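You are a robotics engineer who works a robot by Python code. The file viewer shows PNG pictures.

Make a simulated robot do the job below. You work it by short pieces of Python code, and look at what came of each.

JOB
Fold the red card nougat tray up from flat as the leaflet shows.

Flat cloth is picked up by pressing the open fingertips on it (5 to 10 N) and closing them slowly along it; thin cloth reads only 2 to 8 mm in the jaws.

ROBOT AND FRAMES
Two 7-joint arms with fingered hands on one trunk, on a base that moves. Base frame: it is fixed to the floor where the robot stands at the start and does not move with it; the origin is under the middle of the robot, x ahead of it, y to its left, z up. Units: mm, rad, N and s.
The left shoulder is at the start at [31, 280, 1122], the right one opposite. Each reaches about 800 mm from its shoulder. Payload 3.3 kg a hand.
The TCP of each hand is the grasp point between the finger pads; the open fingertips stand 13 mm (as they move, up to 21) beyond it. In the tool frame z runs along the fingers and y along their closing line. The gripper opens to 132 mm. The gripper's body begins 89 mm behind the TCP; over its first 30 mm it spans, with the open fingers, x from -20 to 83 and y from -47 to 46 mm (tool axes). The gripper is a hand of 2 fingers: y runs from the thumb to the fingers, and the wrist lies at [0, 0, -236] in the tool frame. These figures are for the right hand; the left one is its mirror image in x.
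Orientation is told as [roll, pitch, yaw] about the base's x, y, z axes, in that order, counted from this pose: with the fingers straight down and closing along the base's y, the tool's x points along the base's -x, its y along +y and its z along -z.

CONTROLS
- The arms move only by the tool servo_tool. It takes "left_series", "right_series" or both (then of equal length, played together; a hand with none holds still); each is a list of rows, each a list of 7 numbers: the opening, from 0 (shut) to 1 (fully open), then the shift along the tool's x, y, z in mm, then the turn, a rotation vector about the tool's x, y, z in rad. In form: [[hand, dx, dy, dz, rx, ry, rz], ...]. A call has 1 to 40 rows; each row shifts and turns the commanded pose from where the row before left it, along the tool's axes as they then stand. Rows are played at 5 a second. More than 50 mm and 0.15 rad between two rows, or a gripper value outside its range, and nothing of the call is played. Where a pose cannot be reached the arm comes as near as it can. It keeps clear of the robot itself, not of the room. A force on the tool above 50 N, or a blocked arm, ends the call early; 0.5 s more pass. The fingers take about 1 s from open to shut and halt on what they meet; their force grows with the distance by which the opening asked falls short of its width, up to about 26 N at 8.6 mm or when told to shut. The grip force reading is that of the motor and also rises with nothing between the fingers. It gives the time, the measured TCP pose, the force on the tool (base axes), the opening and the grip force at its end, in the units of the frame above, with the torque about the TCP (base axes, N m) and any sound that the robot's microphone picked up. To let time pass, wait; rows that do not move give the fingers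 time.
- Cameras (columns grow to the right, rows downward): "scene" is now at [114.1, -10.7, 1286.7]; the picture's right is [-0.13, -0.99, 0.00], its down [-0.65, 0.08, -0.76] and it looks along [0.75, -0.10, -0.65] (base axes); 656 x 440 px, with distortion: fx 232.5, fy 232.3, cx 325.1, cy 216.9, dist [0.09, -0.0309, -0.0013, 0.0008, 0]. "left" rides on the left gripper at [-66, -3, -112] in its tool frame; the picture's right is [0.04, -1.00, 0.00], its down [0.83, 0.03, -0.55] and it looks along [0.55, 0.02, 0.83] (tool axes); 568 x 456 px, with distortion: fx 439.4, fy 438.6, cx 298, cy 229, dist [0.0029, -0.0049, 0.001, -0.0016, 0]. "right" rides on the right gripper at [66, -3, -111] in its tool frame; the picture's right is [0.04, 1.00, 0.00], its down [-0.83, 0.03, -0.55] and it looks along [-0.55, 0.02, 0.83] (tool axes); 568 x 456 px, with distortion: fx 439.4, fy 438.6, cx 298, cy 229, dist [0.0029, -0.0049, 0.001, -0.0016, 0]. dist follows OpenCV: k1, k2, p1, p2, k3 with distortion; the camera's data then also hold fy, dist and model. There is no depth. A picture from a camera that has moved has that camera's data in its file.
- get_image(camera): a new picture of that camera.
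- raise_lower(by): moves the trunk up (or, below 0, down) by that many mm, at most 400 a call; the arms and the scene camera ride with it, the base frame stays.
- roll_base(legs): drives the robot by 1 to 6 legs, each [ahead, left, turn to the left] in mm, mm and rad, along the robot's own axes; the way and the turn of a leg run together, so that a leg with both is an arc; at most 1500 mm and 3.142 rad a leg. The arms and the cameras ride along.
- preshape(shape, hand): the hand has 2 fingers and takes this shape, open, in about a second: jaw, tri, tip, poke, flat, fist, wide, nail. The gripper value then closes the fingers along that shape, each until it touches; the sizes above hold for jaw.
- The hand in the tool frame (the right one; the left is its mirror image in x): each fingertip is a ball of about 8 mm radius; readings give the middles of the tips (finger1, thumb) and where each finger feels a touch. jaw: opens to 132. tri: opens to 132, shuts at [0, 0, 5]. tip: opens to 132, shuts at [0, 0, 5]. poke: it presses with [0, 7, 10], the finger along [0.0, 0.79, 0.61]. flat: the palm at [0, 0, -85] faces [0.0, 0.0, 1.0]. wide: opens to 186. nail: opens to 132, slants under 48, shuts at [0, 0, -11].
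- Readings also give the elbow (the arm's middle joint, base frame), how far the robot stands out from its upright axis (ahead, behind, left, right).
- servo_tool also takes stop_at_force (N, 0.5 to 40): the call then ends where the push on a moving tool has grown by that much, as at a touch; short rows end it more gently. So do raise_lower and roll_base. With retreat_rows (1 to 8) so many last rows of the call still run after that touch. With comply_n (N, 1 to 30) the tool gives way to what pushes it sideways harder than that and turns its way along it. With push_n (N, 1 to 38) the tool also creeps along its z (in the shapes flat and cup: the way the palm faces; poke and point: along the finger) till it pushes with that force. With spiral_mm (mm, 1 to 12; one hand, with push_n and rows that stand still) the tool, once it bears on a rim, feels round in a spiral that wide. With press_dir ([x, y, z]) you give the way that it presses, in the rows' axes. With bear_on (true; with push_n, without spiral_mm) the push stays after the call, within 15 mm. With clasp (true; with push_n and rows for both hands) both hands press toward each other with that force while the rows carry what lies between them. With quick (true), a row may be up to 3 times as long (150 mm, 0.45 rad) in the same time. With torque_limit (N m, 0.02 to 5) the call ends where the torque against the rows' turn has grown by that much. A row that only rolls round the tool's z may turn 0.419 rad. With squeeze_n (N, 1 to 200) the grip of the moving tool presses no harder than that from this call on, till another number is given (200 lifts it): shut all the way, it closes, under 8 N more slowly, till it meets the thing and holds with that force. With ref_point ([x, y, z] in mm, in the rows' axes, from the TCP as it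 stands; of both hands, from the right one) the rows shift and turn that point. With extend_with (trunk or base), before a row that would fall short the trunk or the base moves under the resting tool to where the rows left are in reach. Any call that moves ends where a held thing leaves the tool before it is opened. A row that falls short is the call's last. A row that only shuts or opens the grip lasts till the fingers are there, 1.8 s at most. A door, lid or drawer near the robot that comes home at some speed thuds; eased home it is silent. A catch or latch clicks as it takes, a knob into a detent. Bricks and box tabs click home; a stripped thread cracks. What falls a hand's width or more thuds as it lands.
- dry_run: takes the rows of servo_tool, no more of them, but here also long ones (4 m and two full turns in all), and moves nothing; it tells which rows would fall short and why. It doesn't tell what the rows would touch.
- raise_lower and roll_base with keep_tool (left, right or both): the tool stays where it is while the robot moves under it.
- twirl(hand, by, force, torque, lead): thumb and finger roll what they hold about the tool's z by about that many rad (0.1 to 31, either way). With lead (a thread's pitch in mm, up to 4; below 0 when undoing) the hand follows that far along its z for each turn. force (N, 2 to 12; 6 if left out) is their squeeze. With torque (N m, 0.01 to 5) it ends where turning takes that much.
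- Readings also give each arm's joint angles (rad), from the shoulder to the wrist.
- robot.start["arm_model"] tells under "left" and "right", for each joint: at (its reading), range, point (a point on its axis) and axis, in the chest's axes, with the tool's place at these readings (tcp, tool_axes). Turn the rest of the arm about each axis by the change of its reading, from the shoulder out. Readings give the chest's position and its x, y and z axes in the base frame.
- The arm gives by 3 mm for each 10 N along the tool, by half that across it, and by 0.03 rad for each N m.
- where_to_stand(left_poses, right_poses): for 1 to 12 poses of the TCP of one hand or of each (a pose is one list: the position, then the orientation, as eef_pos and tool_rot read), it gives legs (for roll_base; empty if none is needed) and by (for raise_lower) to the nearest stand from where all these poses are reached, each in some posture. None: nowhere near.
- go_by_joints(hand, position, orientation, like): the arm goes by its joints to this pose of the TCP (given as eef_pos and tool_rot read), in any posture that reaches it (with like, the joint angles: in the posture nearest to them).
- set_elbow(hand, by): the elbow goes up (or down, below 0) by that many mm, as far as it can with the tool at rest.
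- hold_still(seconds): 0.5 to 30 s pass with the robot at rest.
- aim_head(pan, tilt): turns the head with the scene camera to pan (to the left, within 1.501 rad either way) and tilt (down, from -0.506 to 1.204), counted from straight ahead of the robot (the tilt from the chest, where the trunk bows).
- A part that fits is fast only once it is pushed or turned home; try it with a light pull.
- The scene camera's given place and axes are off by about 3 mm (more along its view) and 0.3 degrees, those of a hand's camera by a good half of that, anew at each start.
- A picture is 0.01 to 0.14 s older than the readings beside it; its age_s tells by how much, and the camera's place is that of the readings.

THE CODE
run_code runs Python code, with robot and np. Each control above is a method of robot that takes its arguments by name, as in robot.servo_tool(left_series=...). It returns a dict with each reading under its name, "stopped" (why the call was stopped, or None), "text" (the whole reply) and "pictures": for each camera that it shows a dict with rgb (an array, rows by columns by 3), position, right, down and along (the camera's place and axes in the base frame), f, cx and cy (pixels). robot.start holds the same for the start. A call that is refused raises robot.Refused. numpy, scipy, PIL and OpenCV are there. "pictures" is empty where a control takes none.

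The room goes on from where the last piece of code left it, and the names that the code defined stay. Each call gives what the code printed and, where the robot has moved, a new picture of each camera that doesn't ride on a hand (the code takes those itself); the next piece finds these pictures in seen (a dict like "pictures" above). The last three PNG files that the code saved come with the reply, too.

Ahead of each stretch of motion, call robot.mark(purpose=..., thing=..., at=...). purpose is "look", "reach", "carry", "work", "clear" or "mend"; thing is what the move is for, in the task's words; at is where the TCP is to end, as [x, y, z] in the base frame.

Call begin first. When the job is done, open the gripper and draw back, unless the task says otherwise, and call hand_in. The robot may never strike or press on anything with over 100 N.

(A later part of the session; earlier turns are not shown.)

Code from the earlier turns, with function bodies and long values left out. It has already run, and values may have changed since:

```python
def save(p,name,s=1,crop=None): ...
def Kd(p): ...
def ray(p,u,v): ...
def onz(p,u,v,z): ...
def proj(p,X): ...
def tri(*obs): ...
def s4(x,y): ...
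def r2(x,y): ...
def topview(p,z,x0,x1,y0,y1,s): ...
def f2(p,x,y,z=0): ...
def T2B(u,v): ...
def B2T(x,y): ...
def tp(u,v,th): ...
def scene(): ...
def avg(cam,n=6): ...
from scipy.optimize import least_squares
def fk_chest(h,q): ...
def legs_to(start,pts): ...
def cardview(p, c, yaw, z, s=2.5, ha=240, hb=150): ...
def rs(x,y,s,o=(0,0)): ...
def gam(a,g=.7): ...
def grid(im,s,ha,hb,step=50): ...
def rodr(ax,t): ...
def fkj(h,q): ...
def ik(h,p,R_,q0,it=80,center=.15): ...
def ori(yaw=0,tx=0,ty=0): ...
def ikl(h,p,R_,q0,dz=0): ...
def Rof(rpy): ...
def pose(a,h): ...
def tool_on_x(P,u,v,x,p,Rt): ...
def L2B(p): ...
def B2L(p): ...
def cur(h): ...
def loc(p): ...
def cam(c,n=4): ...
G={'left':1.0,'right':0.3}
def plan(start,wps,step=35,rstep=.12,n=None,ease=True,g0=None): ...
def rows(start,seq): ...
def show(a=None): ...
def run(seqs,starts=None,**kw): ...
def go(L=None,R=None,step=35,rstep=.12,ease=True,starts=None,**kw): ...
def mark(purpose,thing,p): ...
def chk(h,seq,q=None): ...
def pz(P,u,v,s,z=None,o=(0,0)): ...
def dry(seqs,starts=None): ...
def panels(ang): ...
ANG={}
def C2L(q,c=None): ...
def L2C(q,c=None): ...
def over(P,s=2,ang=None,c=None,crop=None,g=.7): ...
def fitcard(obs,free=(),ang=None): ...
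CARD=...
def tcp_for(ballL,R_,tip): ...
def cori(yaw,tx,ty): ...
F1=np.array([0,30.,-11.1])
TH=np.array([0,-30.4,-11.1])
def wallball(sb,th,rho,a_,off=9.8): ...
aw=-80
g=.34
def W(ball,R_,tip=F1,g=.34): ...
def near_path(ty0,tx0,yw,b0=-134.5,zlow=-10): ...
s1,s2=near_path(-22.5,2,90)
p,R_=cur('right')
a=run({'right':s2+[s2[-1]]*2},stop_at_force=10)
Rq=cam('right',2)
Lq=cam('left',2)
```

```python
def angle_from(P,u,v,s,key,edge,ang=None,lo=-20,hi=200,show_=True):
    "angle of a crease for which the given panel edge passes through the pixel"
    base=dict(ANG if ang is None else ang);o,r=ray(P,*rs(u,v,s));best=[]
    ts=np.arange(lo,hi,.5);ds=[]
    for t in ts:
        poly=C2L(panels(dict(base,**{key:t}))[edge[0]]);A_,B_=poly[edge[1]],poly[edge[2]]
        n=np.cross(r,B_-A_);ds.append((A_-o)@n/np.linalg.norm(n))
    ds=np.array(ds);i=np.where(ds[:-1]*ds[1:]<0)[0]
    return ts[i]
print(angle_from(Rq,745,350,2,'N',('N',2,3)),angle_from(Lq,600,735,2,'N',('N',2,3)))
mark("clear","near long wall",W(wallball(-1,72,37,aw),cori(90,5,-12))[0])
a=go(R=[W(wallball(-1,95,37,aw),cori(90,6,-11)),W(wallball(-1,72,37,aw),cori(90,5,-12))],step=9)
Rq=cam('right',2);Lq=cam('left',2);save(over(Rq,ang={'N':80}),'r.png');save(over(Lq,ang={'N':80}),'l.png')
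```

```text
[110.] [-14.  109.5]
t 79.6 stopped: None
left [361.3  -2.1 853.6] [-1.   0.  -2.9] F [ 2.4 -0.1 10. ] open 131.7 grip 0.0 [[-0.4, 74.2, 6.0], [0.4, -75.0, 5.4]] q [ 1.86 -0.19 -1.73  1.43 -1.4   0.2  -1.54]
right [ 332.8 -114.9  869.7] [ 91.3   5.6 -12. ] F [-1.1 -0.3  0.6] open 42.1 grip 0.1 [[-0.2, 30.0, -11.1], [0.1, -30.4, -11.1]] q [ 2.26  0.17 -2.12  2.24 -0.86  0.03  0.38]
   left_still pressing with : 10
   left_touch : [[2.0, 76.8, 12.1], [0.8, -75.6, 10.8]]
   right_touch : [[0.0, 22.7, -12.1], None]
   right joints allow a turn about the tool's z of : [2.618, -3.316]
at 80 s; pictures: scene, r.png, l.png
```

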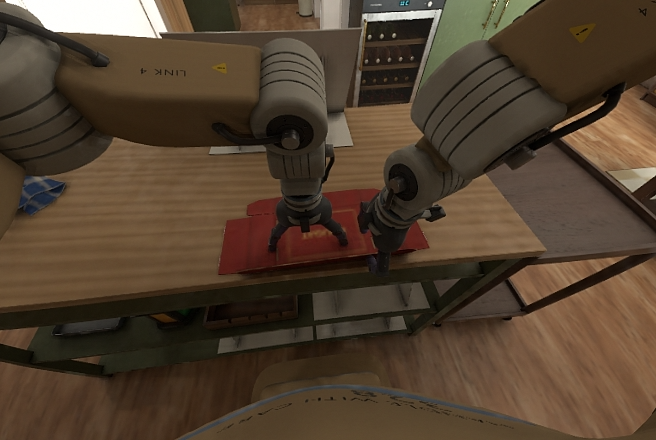

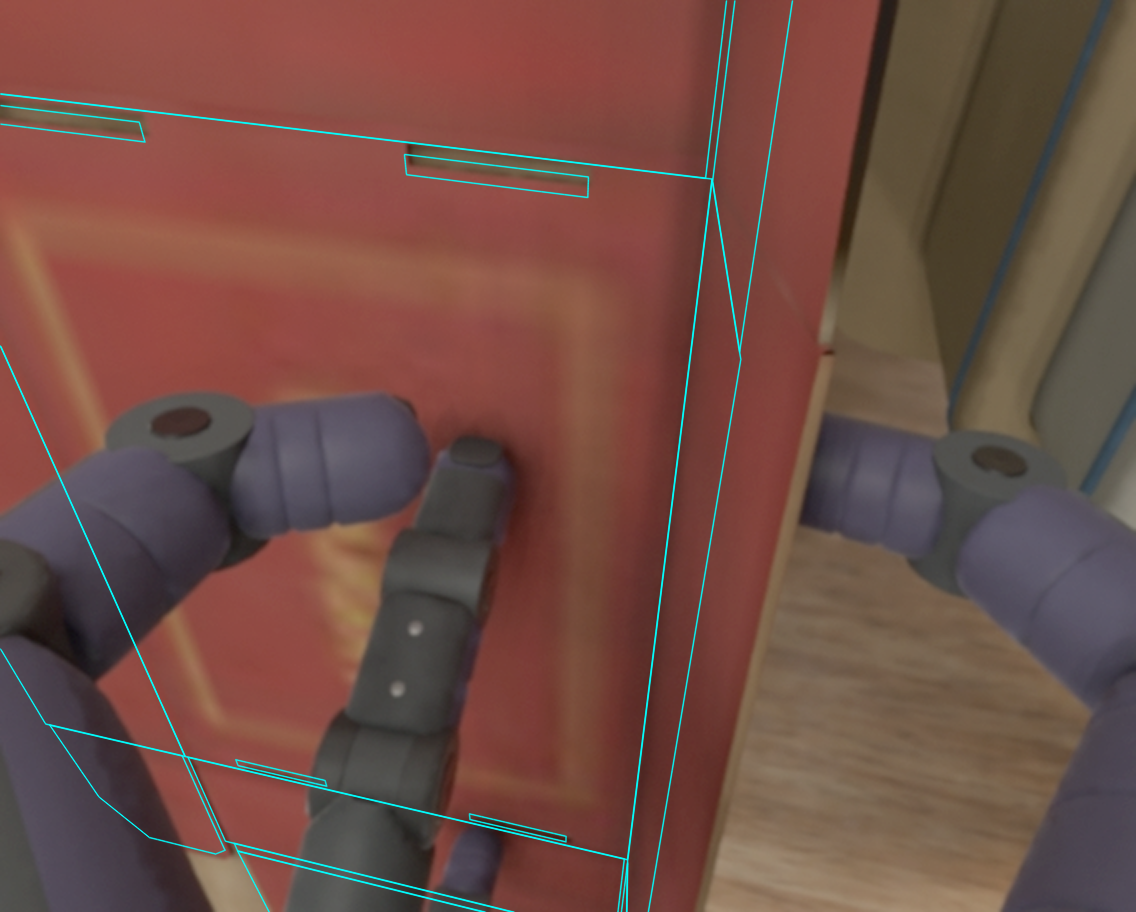

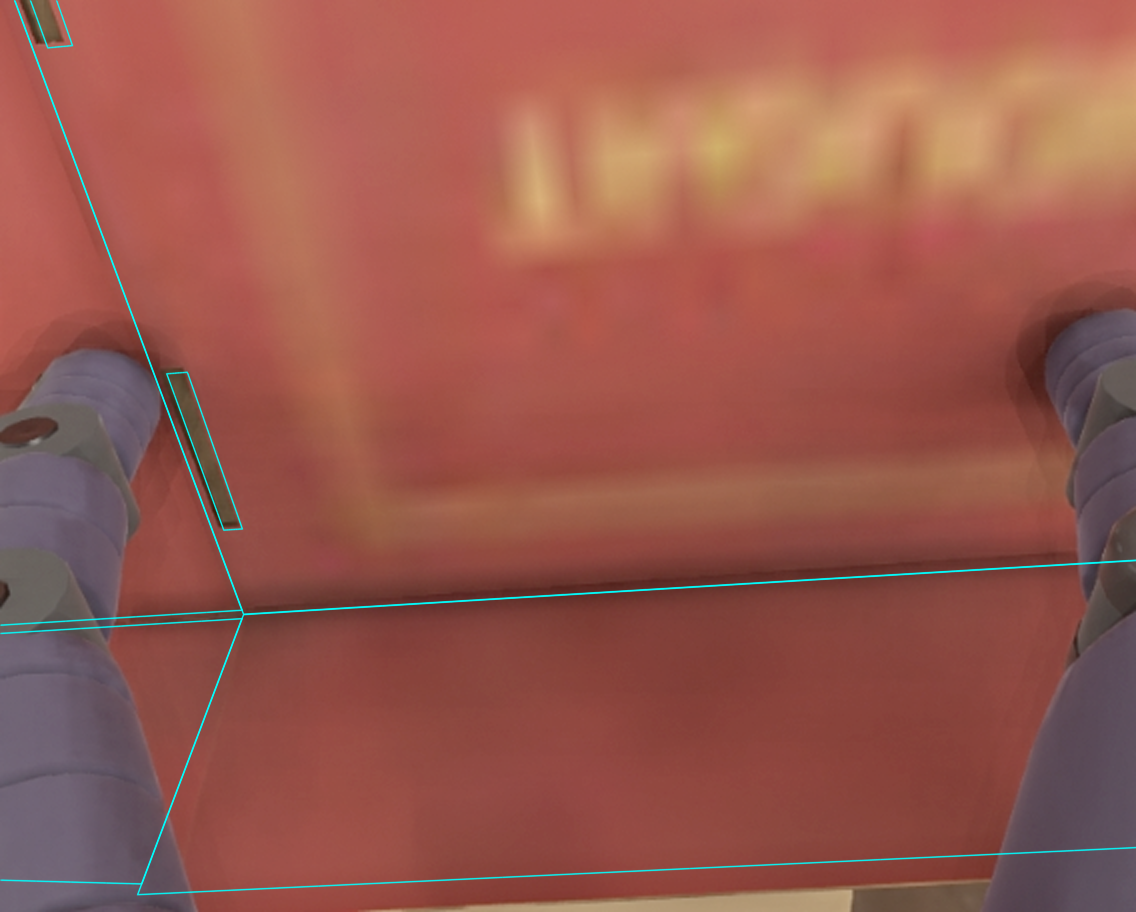

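```python
print(angle_from(Rq,826,360,2,'N',('N',2,3)),angle_from(Lq,800,897,2,'N',('N',2,3)))
a=go(R=[W(wallball(-1,55,38,aw),cori(90,3,-14)),W(wallball(-1,38,40,aw),cori(90,2,-17))],step=9)
Rq=cam('right',2);save(over(Rq,ang={'N':50}),'r.png')
```

```text
[69.5] []
t 81.0 stopped: None
left [361.2  -2.  853.3] [-1.1 -0.  -2.9] F [0.9 1.4 8.2] open 130.0 grip 0.0 [[-0.3, 72.8, 5.3], [0.4, -75.0, 5.4]] q [ 1.86 -0.19 -1.73  1.43 -1.4   0.2  -1.54]
right [ 316.1 -117.3  857.8] [ 91.3   2.3 -16.7] F [-0.2 -0.9 -0.4] open 42.6 grip 0.0 [[-0.2, 30.0, -11.1], [0.1, -30.4, -11.1]] q [ 2.26  0.04 -2.1   2.34 -0.93 -0.1   0.58]
   left_still pressing with : 10
   left_touch : [[1.7, 75.9, 11.1], [1.6, -76.8, 11.3]]
   right joints allow a turn about the tool's z of : [2.443, -3.491]
at 81 s; pictures: scene, r.png
```

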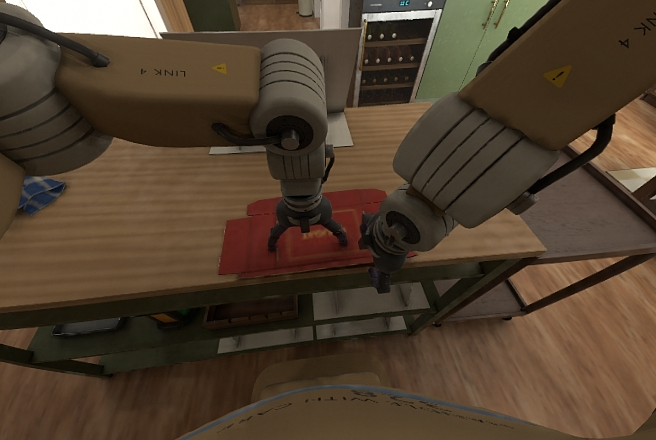

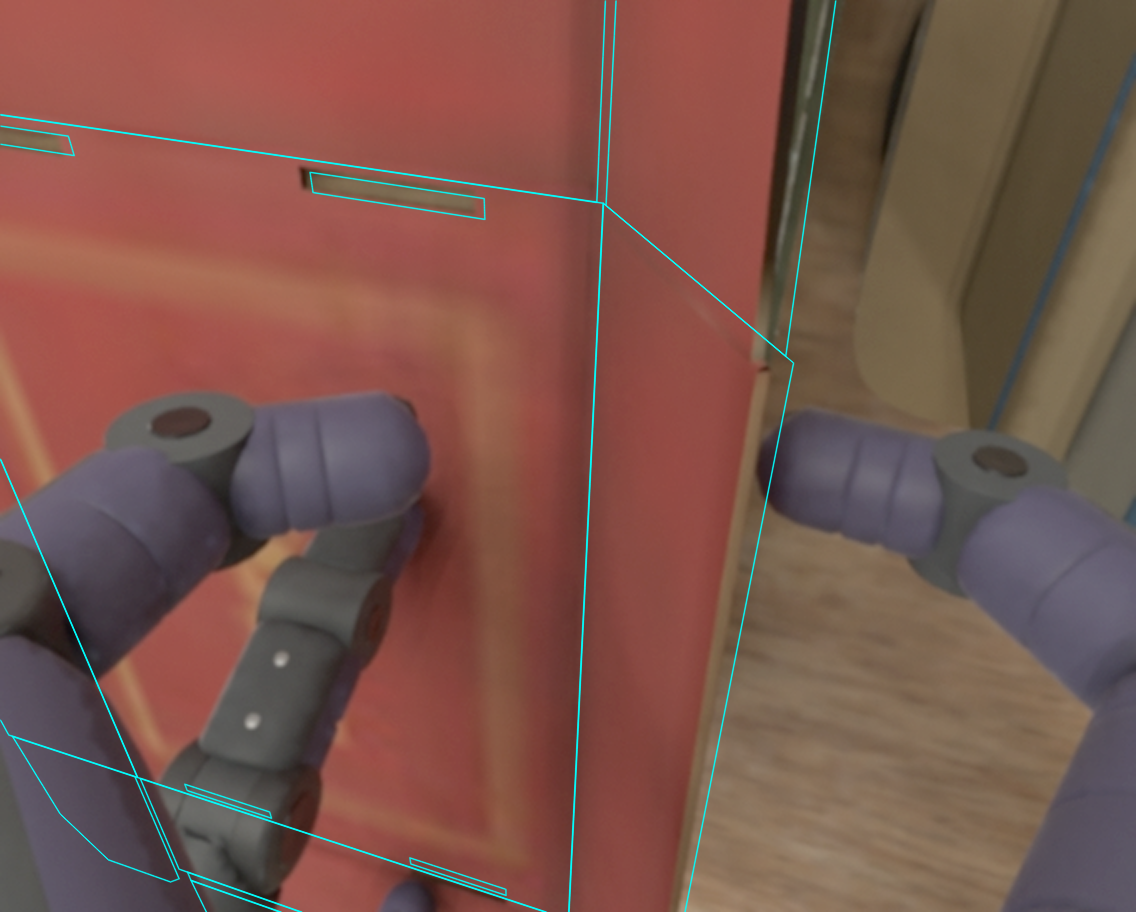

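```python
print(angle_from(Rq,760,375,2,'N',('N',2,3)))
def hold(h,n=10,extra=3):
    p,Rr=cur(h);dn=[float(x) for x in Rr.T@[0,0,-1.]]
    return run({h:[(p,Rr,G[h])]*extra},push_n=n,press_dir=dn,bear_on=True)
p,Rr=cur('left')
mark("reach","hold the base of the tray",(392,-3,854))
Rh=cori(0,0,-3)
seq=plan((p,Rr),[(p+[3,0,8],Rr,1.),((388,-3,862),Rh,1.),((391,-3,857),Rh,1.)],step=10,g0=1.)
r=dry({'left':seq})
if 'every row is in reach' in r['text']:
    run({'left':seq});hold('left',10,5)
```

```text
[54.]
DRY every row is in reach
left fingertips at the last pose, as now bent (base frame): [[649.0, 199.0, 848.0], [597.0, 61.0, 847.0]]
t 82.7 stopped: None
left [390.5  -6.1 855.1] [ 0.9  0.2 -3. ] F [-0.9  0.1  2.2] open 132.3 grip 0.1 [[0.1, 74.0, 5.0], [0.4, -75.0, 5.4]] q [ 1.96 -0.25 -1.93  1.31 -1.22  0.38 -1.55]
right [ 314.8 -119.3  858.2] [ 91.3   2.3 -16.7] F [-0.4 -0.5 -0.1] open 42.6 grip 0.0 [[-0.2, 30.0, -11.1], [0.1, -30.4, -11.1]] q [ 2.27  0.04 -2.1   2.35 -0.93 -0.1   0.58]
   left_touch : [[-0.1, 74.6, 12.3], [0.0, -75.4, 12.1]]
   left joints allow a turn about the tool's z of : [0.524, -4.712]
t 83.9 stopped: None
left [391.1  -3.8 852.7] [ 0.8  0.1 -3. ] F [-2.  -0.6 11.7] open 131.0 grip 0.1 [[-0.1, 75.1, 5.1], [-0.4, -76.0, 4.1]] q [ 1.96 -0.24 -1.93  1.31 -1.22  0.37 -1.56]
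right [ 314.4 -119.3  858.3] [ 91.3   2.3 -16.7] F [0.3 0.4 0.8] open 42.6 grip 0.1 [[-0.2, 30.0, -11.1], [0.1, -30.4, -11.1]] q [ 2.26  0.04 -2.1   2.34 -0.93 -0.1   0.58]
   left_mean force : [-1.07, -0.17, 7.03]
   left_still pressing with : 10
   left_touch : [[2.2, 77.7, 10.2], [2.2, -77.8, 11.5]]
   right_mean force : [0.1, 0.2, 0.05]
   left joints allow a turn about the tool's z of : [0.524, -4.712]
at 84 s; pictures: scene
```

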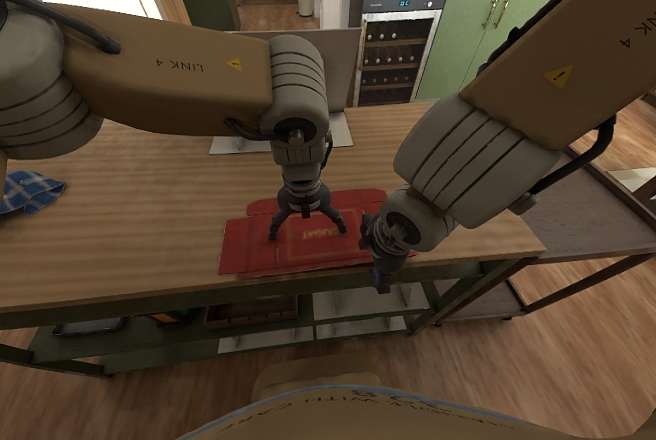

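```python
wp=[W(wallball(-1,th,rho,aw,8),cori(90,tx,ty)) for th,rho,tx,ty in [(60,38,3,-15),(90,37,5,-12),(120,37,7,-9),(150,38,8,-6)]]
s2=plan(cur('right'),wp,step=9,rstep=.05,g0=g)
r=dry({'right':s2})
mark("work","fold the near long wall past upright",s2[-1][0])
if 'every row is in reach' in r['text']:
    a=run({'right':s2+[s2[-1]]*4},stop_at_force=10)
Rq=cam('right',2);Lq=cam('left',2);save(over(Rq,ang={'N':150}),'r.png');save(over(Lq,ang={'N':150}),'l.png')
```

```text
DRY every row is in reach
right fingertips at the last pose, as now bent (base frame): [[546.0, 41.0, 869.0], [602.0, 20.0, 876.0]]
t 88.2 stopped: None
left [391.6  -3.8 853.2] [ 1.2  0.  -3.3] F [ 1.7 -0.1 11.4] open 131.6 grip 0.1 [[0.0, 74.3, 5.2], [0.2, -74.4, 4.4]] q [ 1.96 -0.24 -1.93  1.31 -1.22  0.37 -1.55]
right [ 382.6 -112.9  864.4] [91.   8.2 -5.9] F [-4.8 -1.1  8.3] open 43.7 grip 0.1 [[0.5, 29.0, -12.3], [0.1, -30.4, -11.1]] q [ 2.17  0.23 -2.16  1.94 -0.83  0.23  0.09]
   left_mean force : [1.56, -0.79, 10.93]
   left_still pressing with : 10
   left_touch : [[2.1, 76.3, 10.9], [1.8, -77.2, 10.3]]
   right_mean force : [-5.62, 1.8, 6.81]
   right_touch : [[4.8, 25.8, -3.5], None]
   right joints allow a turn about the tool's z of : [2.967, -3.142]
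at 88 s; pictures: scene, r.png, l.png
```

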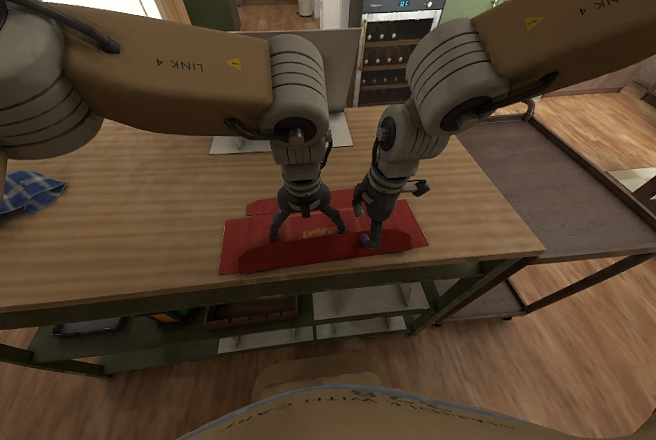

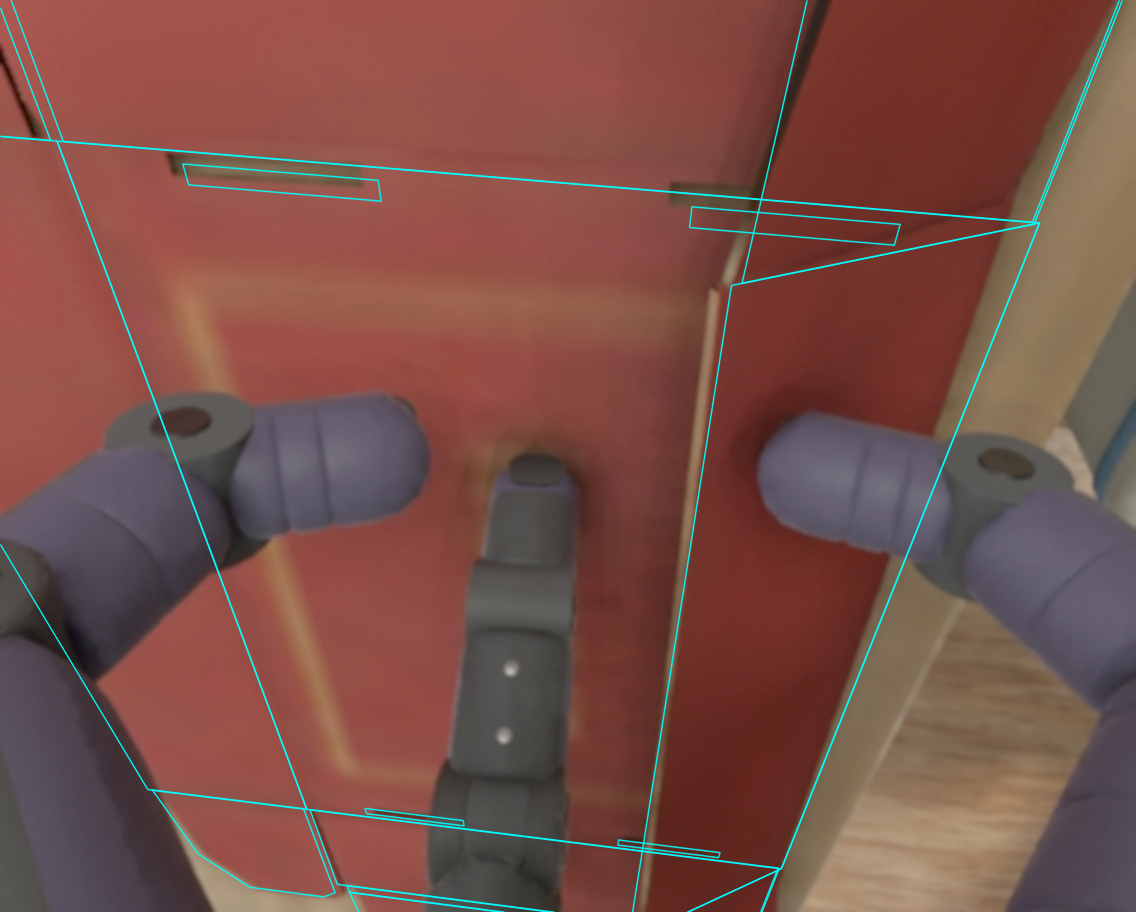

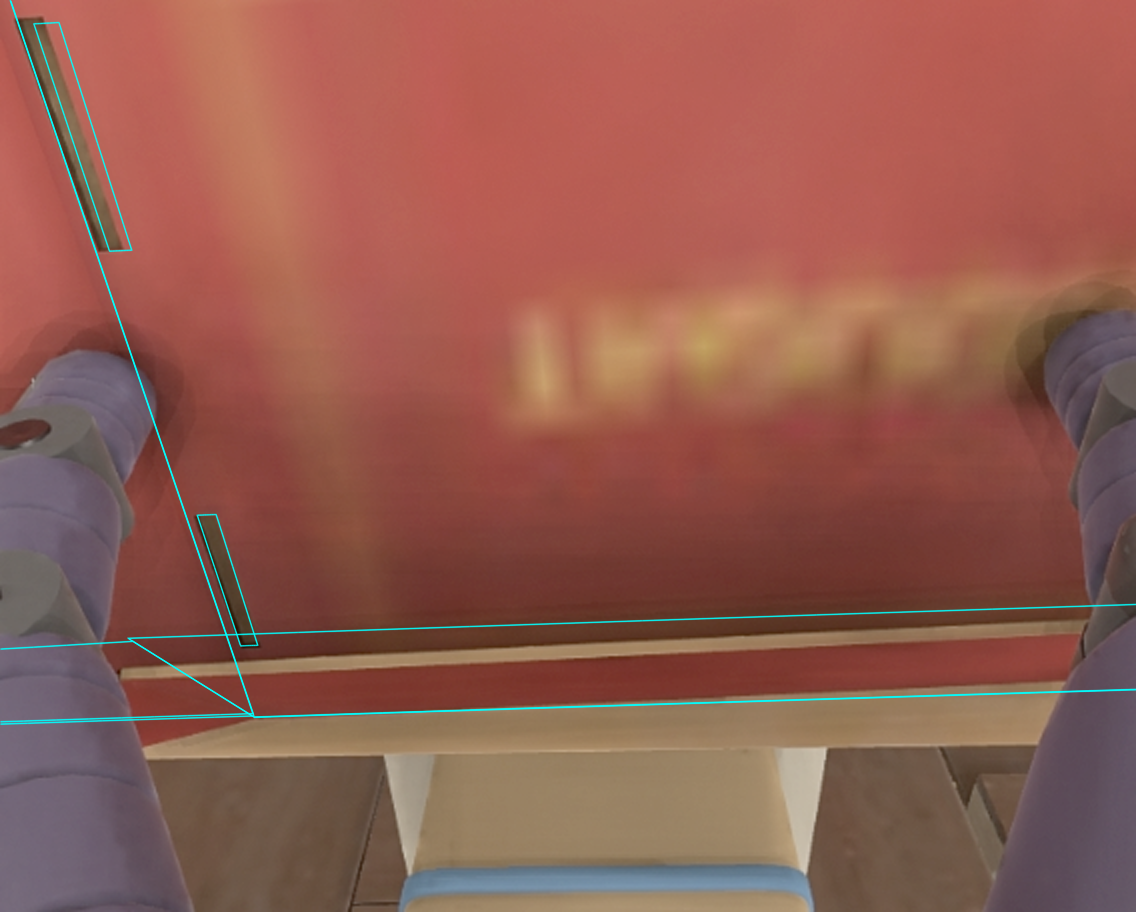

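```python
print(angle_from(Rq,712,292,2,'N',('N',2,3)),angle_from(Lq,600,648,2,'N',('N',2,3)))
wp=[W(wallball(-1,th,rho,aw,8),cori(90,tx,ty)) for th,rho,tx,ty in [(120,38,7,-9),(90,39,5,-11),(55,44,4,-13)]]
mark("clear","near long wall",wp[-1][0])
a=go(R=wp,step=14)
Rq=cam('right',2);Lq=cam('left',2);save(over(Rq,ang={'N':80}),'r.png');save(over(Lq,ang={'N':80}),'l.png')
```

```text
[154.5] [145.]
t 90.1 stopped: None
left [391.   -3.9 853.5] [ 1.   0.1 -3.1] F [0.  0.4 9.5] open 131.6 grip 0.1 [[0.0, 74.3, 5.2], [-0.2, -74.6, 5.0]] q [ 1.95 -0.25 -1.93  1.31 -1.22  0.37 -1.55]
right [ 320.4 -116.6  868.4] [ 91.5   4.5 -13. ] F [ 0.3  0.6 -0.3] open 42.4 grip 0.1 [[-0.6, 29.5, -9.5], [0.1, -30.4, -11.1]] q [ 2.26  0.15 -2.1   2.3  -0.9  -0.01  0.45]
   left_still pressing with : 10
   left_touch : [[1.9, 76.2, 11.3], [1.9, -75.9, 11.4]]
   right joints allow a turn about the tool's z of : [2.443, -3.491]
at 90 s; pictures: scene, r.png, l.png
```

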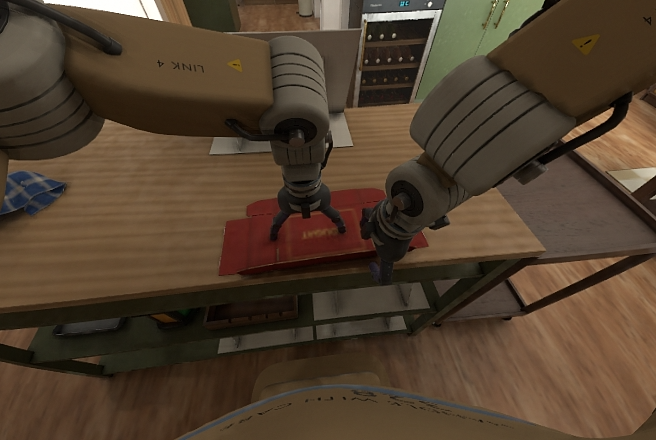

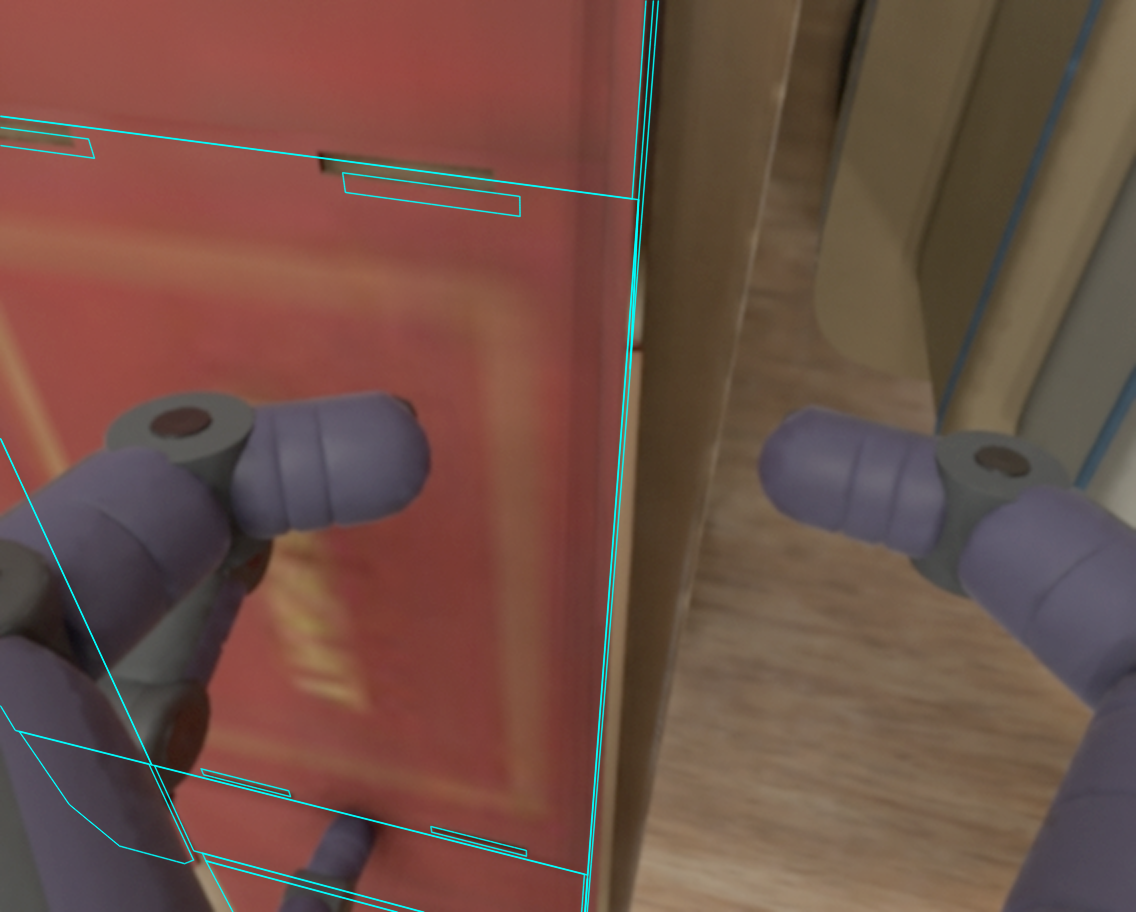

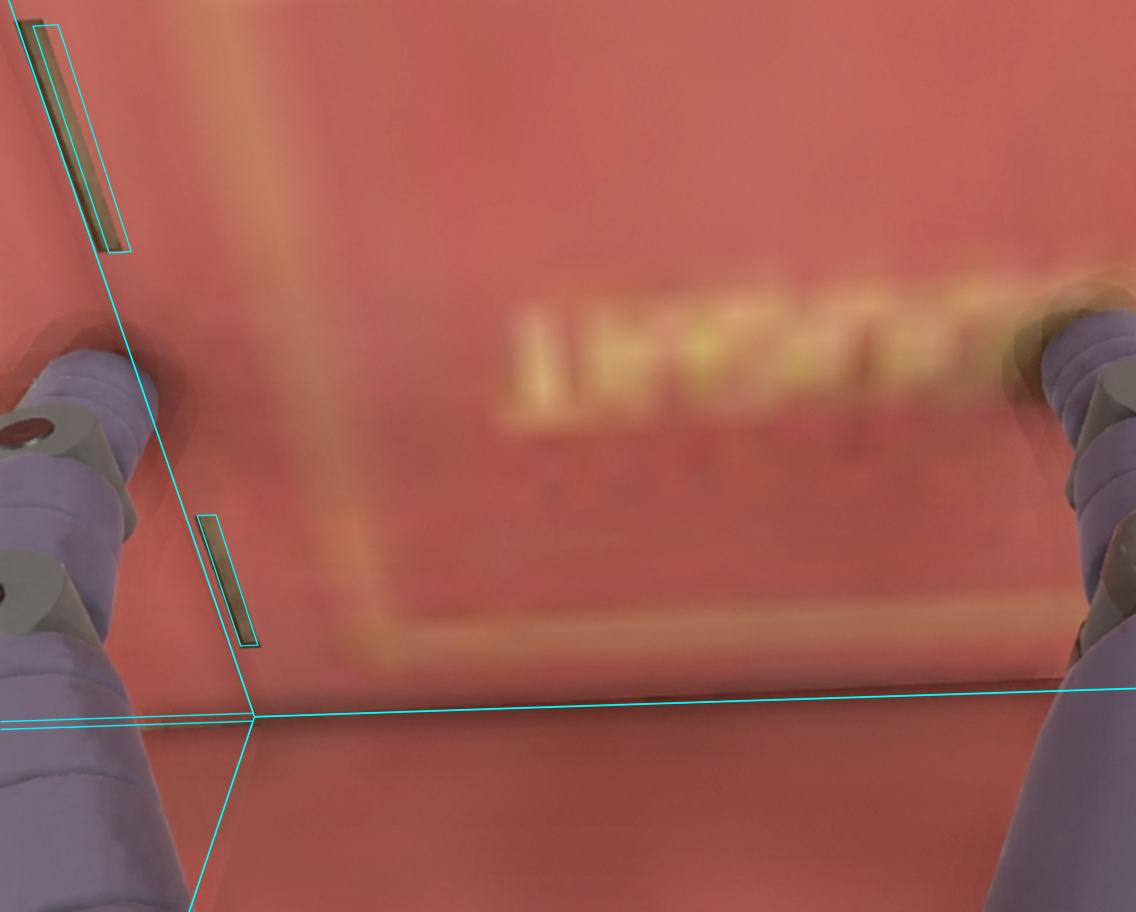

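```python
def fitpts(obs,free=(),ang=None,c0=None,wts=None):
    "obs: (P,u,v,s,pt) with pt a card point, or (panel,index)"
    ang=dict(ANG if ang is None else ang);c0=c0 or CARD
    def f(x):
        c=dict(x=x[0],y=x[1],yaw=x[2]);an=dict(ang,**dict(zip(free,x[3:])));pn=panels(an);out=[]
        for P,u,v,s,pt in obs:
            X=C2L(pn[pt[0]][pt[1]] if isinstance(pt[0],str) else pt,c)
            out.append((proj(P,X)[0]-rs(u,v,s))*np.linalg.norm(X-P['position'])/P['f'])
        return np.concatenate(out+[.01*(x[:3]-[c0['x'],c0['y'],c0['yaw']])])
    r=least_squares(f,[c0['x'],c0['y'],c0['yaw']]+[ang.get(k,0) for k in free]);print('fit',r.x.round(1),'res mm',r.fun[:-3].round(1))
    return dict(x=r.x[0],y=r.x[1],yaw=r.x[2]),dict(ang,**dict(zip(free,r.x[3:])))
CARD,ANG=fitpts([(Rq,493,181,2,(-53.5,-100.6,0)),(Rq,320,162,2,(-23.4,-100.6,0)),(Rq,73,139,2,(23.4,-100.6,0)),(Rq,637,350,2,('N',3)),
  (Lq,30,19,2,(53.5,100.6,0)),(Lq,110,251,2,(23.4,100.6,0)),(Lq,205,514,2,(-23.4,100.6,0)),(Lq,250,647,2,(-53.5,100.6,0))],['N'],{'N':78})
# nail pose for the far wall
NT=np.array([0,-30.4+4.0,-11.1+8.2])   # thumb's nail edge in the tool frame
af=-75
for tx,ty in((0,6),(6,6),(10,6),(6,4)):
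    Rf=cori(90,tx,ty)
    wp=[(cur('right')[0]+[0,-8,62],cori(90,6,-8),g),(tcp_for(C2L([40,-105,88]),cori(90,10,-2),NT),cori(90,10,-2),g),(tcp_for(C2L([128,af-8,40]),Rf,NT),Rf,g),(tcp_for(C2L([131,af,5]),Rf,NT),Rf,g)]
    s1=plan(cur('right'),wp,step=30,g0=g);r=dry({'right':s1});chk('right',s1[-1:])
```

```text
fit [394.6 -36.6   2.5  74.3] res mm [-0.   1.8 -0.4  1.8 -1.   1.   0.   0.5  1.3  0.4  1.2 -0.4  0.8 -0.3  1.  -0.8]
DRY right hand would fall short: row 11, 12 (row 11: joint 3 at its end (1 is at the shoulder); short by 6.0 mm and 0.017 rad; the last pose is in reach with the trunk moved by 50.0 mm; with extend_with the robot looks for a place from which the rows are in reach)
right fingertips at the last pose, as now bent (base frame): [[662.0, 1.0, 861.0], [719.0, -19.0, 855.0]]
   right [ 502. -107.  848.] err 66 marg 0.00 [ 1.86 -0.33 -2.57  0.62 -0.84  1.17 -0.39] elbow [ 295. -174. 1167.] wrist [ 518.  -84. 1089.]
DRY every row is in reach
right fingertips at the last pose, as now bent (base frame): [[662.0, 1.0, 861.0], [719.0, -20.0, 855.0]]
   right [ 502. -107.  848.] err 0 marg 0.02 [ 1.85 -0.24 -2.55  0.65 -0.92  1.07 -0.49] elbow [ 304. -200. 1166.] wrist [ 528. -130. 1082.]
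DRY every row is in reach
right fingertips at the last pose, as now bent (base frame): [[662.0, 0.0, 861.0], [719.0, -20.0, 855.0]]
   right [ 502. -107.  848.] err 0 marg 0.13 [ 1.84 -0.17 -2.43  0.66 -0.98  1.01 -0.57] elbow [ 308. -216. 1166.] wrist [ 528. -147. 1080.]
DRY every row is in reach
right fingertips at the last pose, as now bent (base frame): [[662.0, 1.0, 859.0], [719.0, -20.0, 855.0]]
   right [ 502. -107.  847.] err 0 marg 0.15 [ 1.85 -0.2  -2.42  0.67 -1.05  0.94 -0.58] elbow [ 305. -206. 1168.] wrist [ 520. -131. 1082.]
at 90 s; pictures: scene
```

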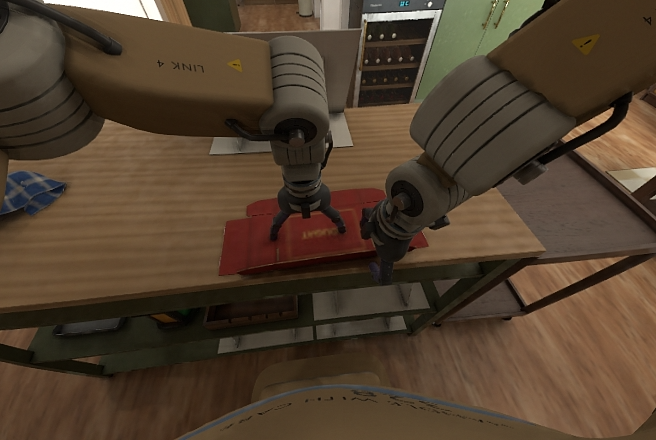

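```python
Rf=cori(90,7,5)
wp=[(cur('right')[0]+[0,-6,55],cori(90,6,-8),g),(tcp_for(C2L([40,-100,78]),cori(90,10,-2),NT),cori(90,10,-2),g),(tcp_for(C2L([124,af-6,35]),Rf,NT),Rf,g),(tcp_for(C2L([130,af,5]),Rf,NT),Rf,g)]
s1=plan(cur('right'),wp,step=28,g0=g);r=dry({'right':s1})
print([L2C(p+R_@F1).round(0).tolist() for p,R_,_ in s1])
mark("reach","far long wall's edge",s1[-1][0])
if 'every row is in reach' in r['text']: a=run({'right':s1})
p,R_=cur('right');print('nail',L2C(p+R_@NT).round(1))
Rq=cam('right',3);save(over(Rq),'r.png')
```

```text
DRY every row is in reach
right fingertips at the last pose, as now bent (base frame): [[661.0, 1.0, 860.0], [718.0, -19.0, 855.0]]
[[-109.0, -78.0, 35.0], [-109.0, -79.0, 54.0], [-109.0, -82.0, 79.0], [-108.0, -85.0, 87.0], [-90.0, -90.0, 87.0], [-60.0, -96.0, 86.0], [-29.0, -100.0, 85.0], [-4.0, -101.0, 82.0], [23.0, -97.0, 76.0], [48.0, -90.0, 66.0], [65.0, -84.0, 53.0], [72.0, -79.0, 37.0], [74.0, -77.0, 23.0], [75.0, -76.0, 18.0]]
t 94.1 stopped: None
left [390.9  -3.5 853.1] [ 0.9  0.2 -3.1] F [ 0.4  1.  10.6] open 130.3 grip 0.1 [[0.0, 74.3, 5.2], [0.0, -74.9, 4.2]] q [ 1.96 -0.25 -1.93  1.31 -1.22  0.37 -1.55]
right [ 501.  -108.   847.1] [92.3  6.5  5.3] F [-0.6  0.2  0. ] open 42.8 grip 0.0 [[-0.6, 29.5, -9.5], [0.1, -30.4, -11.1]] q [ 1.91 -0.16 -2.46  0.83 -0.88  0.95 -0.42]
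   left_still pressing with : 10
   left_touch : [[3.1, 77.9, 11.1], [1.8, -78.6, 10.0]]
   right joints allow a turn about the tool's z of : [1.571, -2.618]
nail [129.8 -76.3   4.3]
at 94 s; pictures: scene, r.png
```

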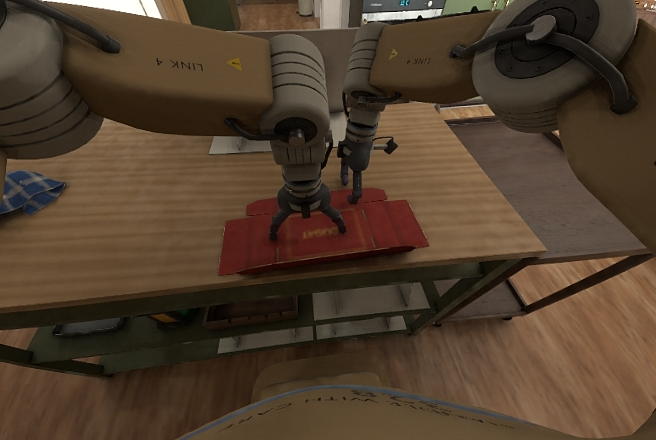

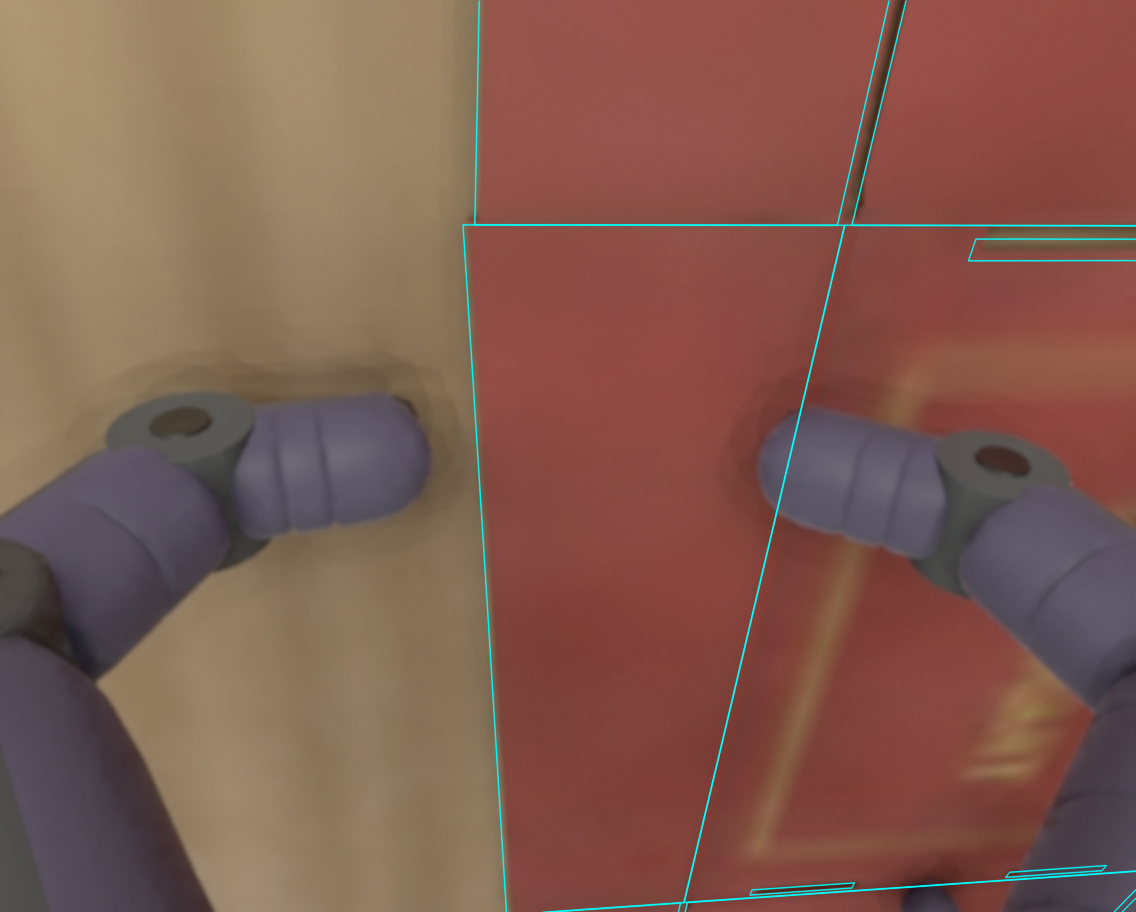

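```python
p,R_=cur('right');eb=C2L([1,0,0])-C2L([0,0,0]);ea=C2L([0,1,0])-C2L([0,0,0]);ez=np.array([0,0,1.])
mark("work","get a nail under the far long wall",p-10*eb-5*ez)
seq=[(p-2*ez,R_,g),(p-4*ez,R_,g)]+[(p-4*ez,R_,g)]*3+[(p-4*ez-d*eb,R_,g) for d in(2,4,6,7.5,9,9,9)]
a=run({'right':seq},push_n=3,press_dir=[float(x) for x in R_.T@-ez])
p,R_=cur('right');print('nail',L2C(p+R_@NT).round(1))
Rq=cam('right',3);save(over(Rq),'r.png')
```

```text
t 96.9 stopped: None
left [390.9  -3.8 853.4] [ 0.9  0.2 -3.1] F [ 0.6 -0.8 10.3] open 131.9 grip 0.0 [[0.0, 74.3, 5.9], [-0.4, -74.2, 5.5]] q [ 1.96 -0.24 -1.93  1.31 -1.22  0.37 -1.55]
right [ 494.9 -108.   838.6] [92.3  6.5  5. ] F [ 2.1 -0.   3. ] open 42.9 grip 0.1 [[-0.6, 29.5, -9.5], [0.1, -30.4, -11.1]] q [ 1.92 -0.12 -2.4   0.91 -0.9   0.86 -0.41]
   left_mean force : [-0.25, -0.99, 9.86]
   left_still pressing with : 10
   left_touch : [[2.3, 76.5, 10.8], [2.6, -77.7, 10.5]]
   right_mean force : [0.95, -0.52, 3.32]
   right_touch : [None, [3.8, -29.7, -3.0]]
   right joints allow a turn about the tool's z of : [2.269, -2.793]
nail [123.7 -76.1  -4. ]
at 97 s; pictures: scene, r.png
```

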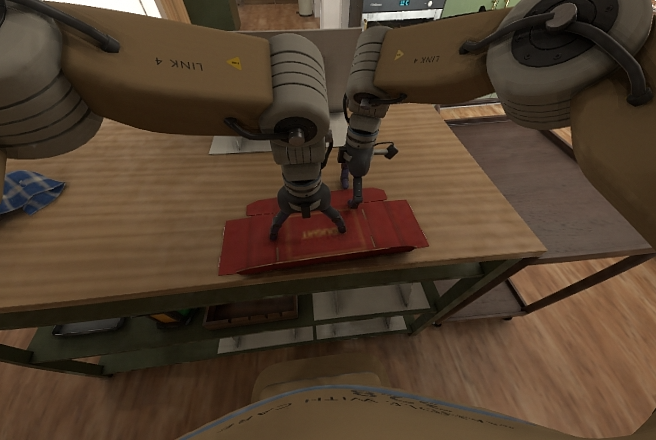

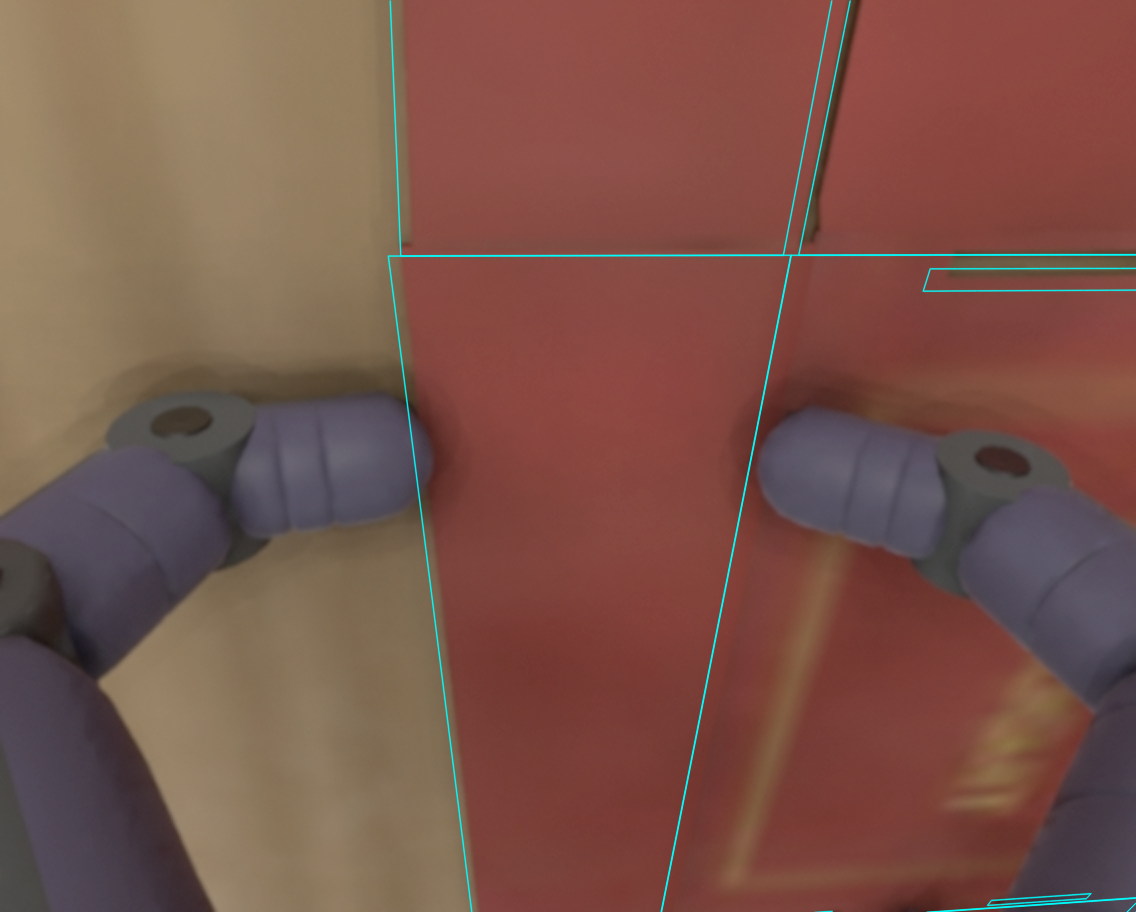

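```python
p,R_=cur('right')
seq=[(p-d*eb,R_,g) for d in(1.5,3,4,4,4,4)]
a=run({'right':seq},push_n=3,press_dir=[float(x) for x in R_.T@-ez])
p,R_=cur('right');print('nail',L2C(p+R_@NT).round(1))
Rq0=Rq;Rq=cam('right',3);save(over(Rq),'r.png')
save(np.hstack([gam(Rq0['rgb'][100:300,130:290],.55),gam(Rq['rgb'][100:300,130:290],.55)]),'a.png',4)
```

```text
t 98.5 stopped: None
left [390.5  -3.8 853.4] [ 0.7 -0.  -3. ] F [ 0.8 -0.6  9.6] open 132.0 grip 0.0 [[-0.4, 74.4, 5.5], [-0.4, -74.2, 5.5]] q [ 1.96 -0.24 -1.93  1.32 -1.22  0.37 -1.55]
right [ 492.  -108.6  840.7] [92.3  6.6  4.8] F [ 5.  -0.6  2.9] open 46.8 grip 0.1 [[-0.6, 29.5, -9.5], [0.3, -32.6, -10.8]] q [ 1.93 -0.1  -2.38  0.95 -0.9   0.84 -0.4 ]
   left_mean force : [-0.34, -0.39, 10.25]
   left_still pressing with : 10
   left_touch : [[1.5, 76.8, 10.6], [2.1, -77.2, 11.1]]
   right_mean force : [3.82, -0.77, 2.81]
   right_touch : [None, [4.0, -26.8, -2.3]]
   right joints allow a turn about the tool's z of : [2.618, -2.793]
nail [120.8 -76.5  -1.8]
at 99 s; pictures: scene, r.png, a.png
```

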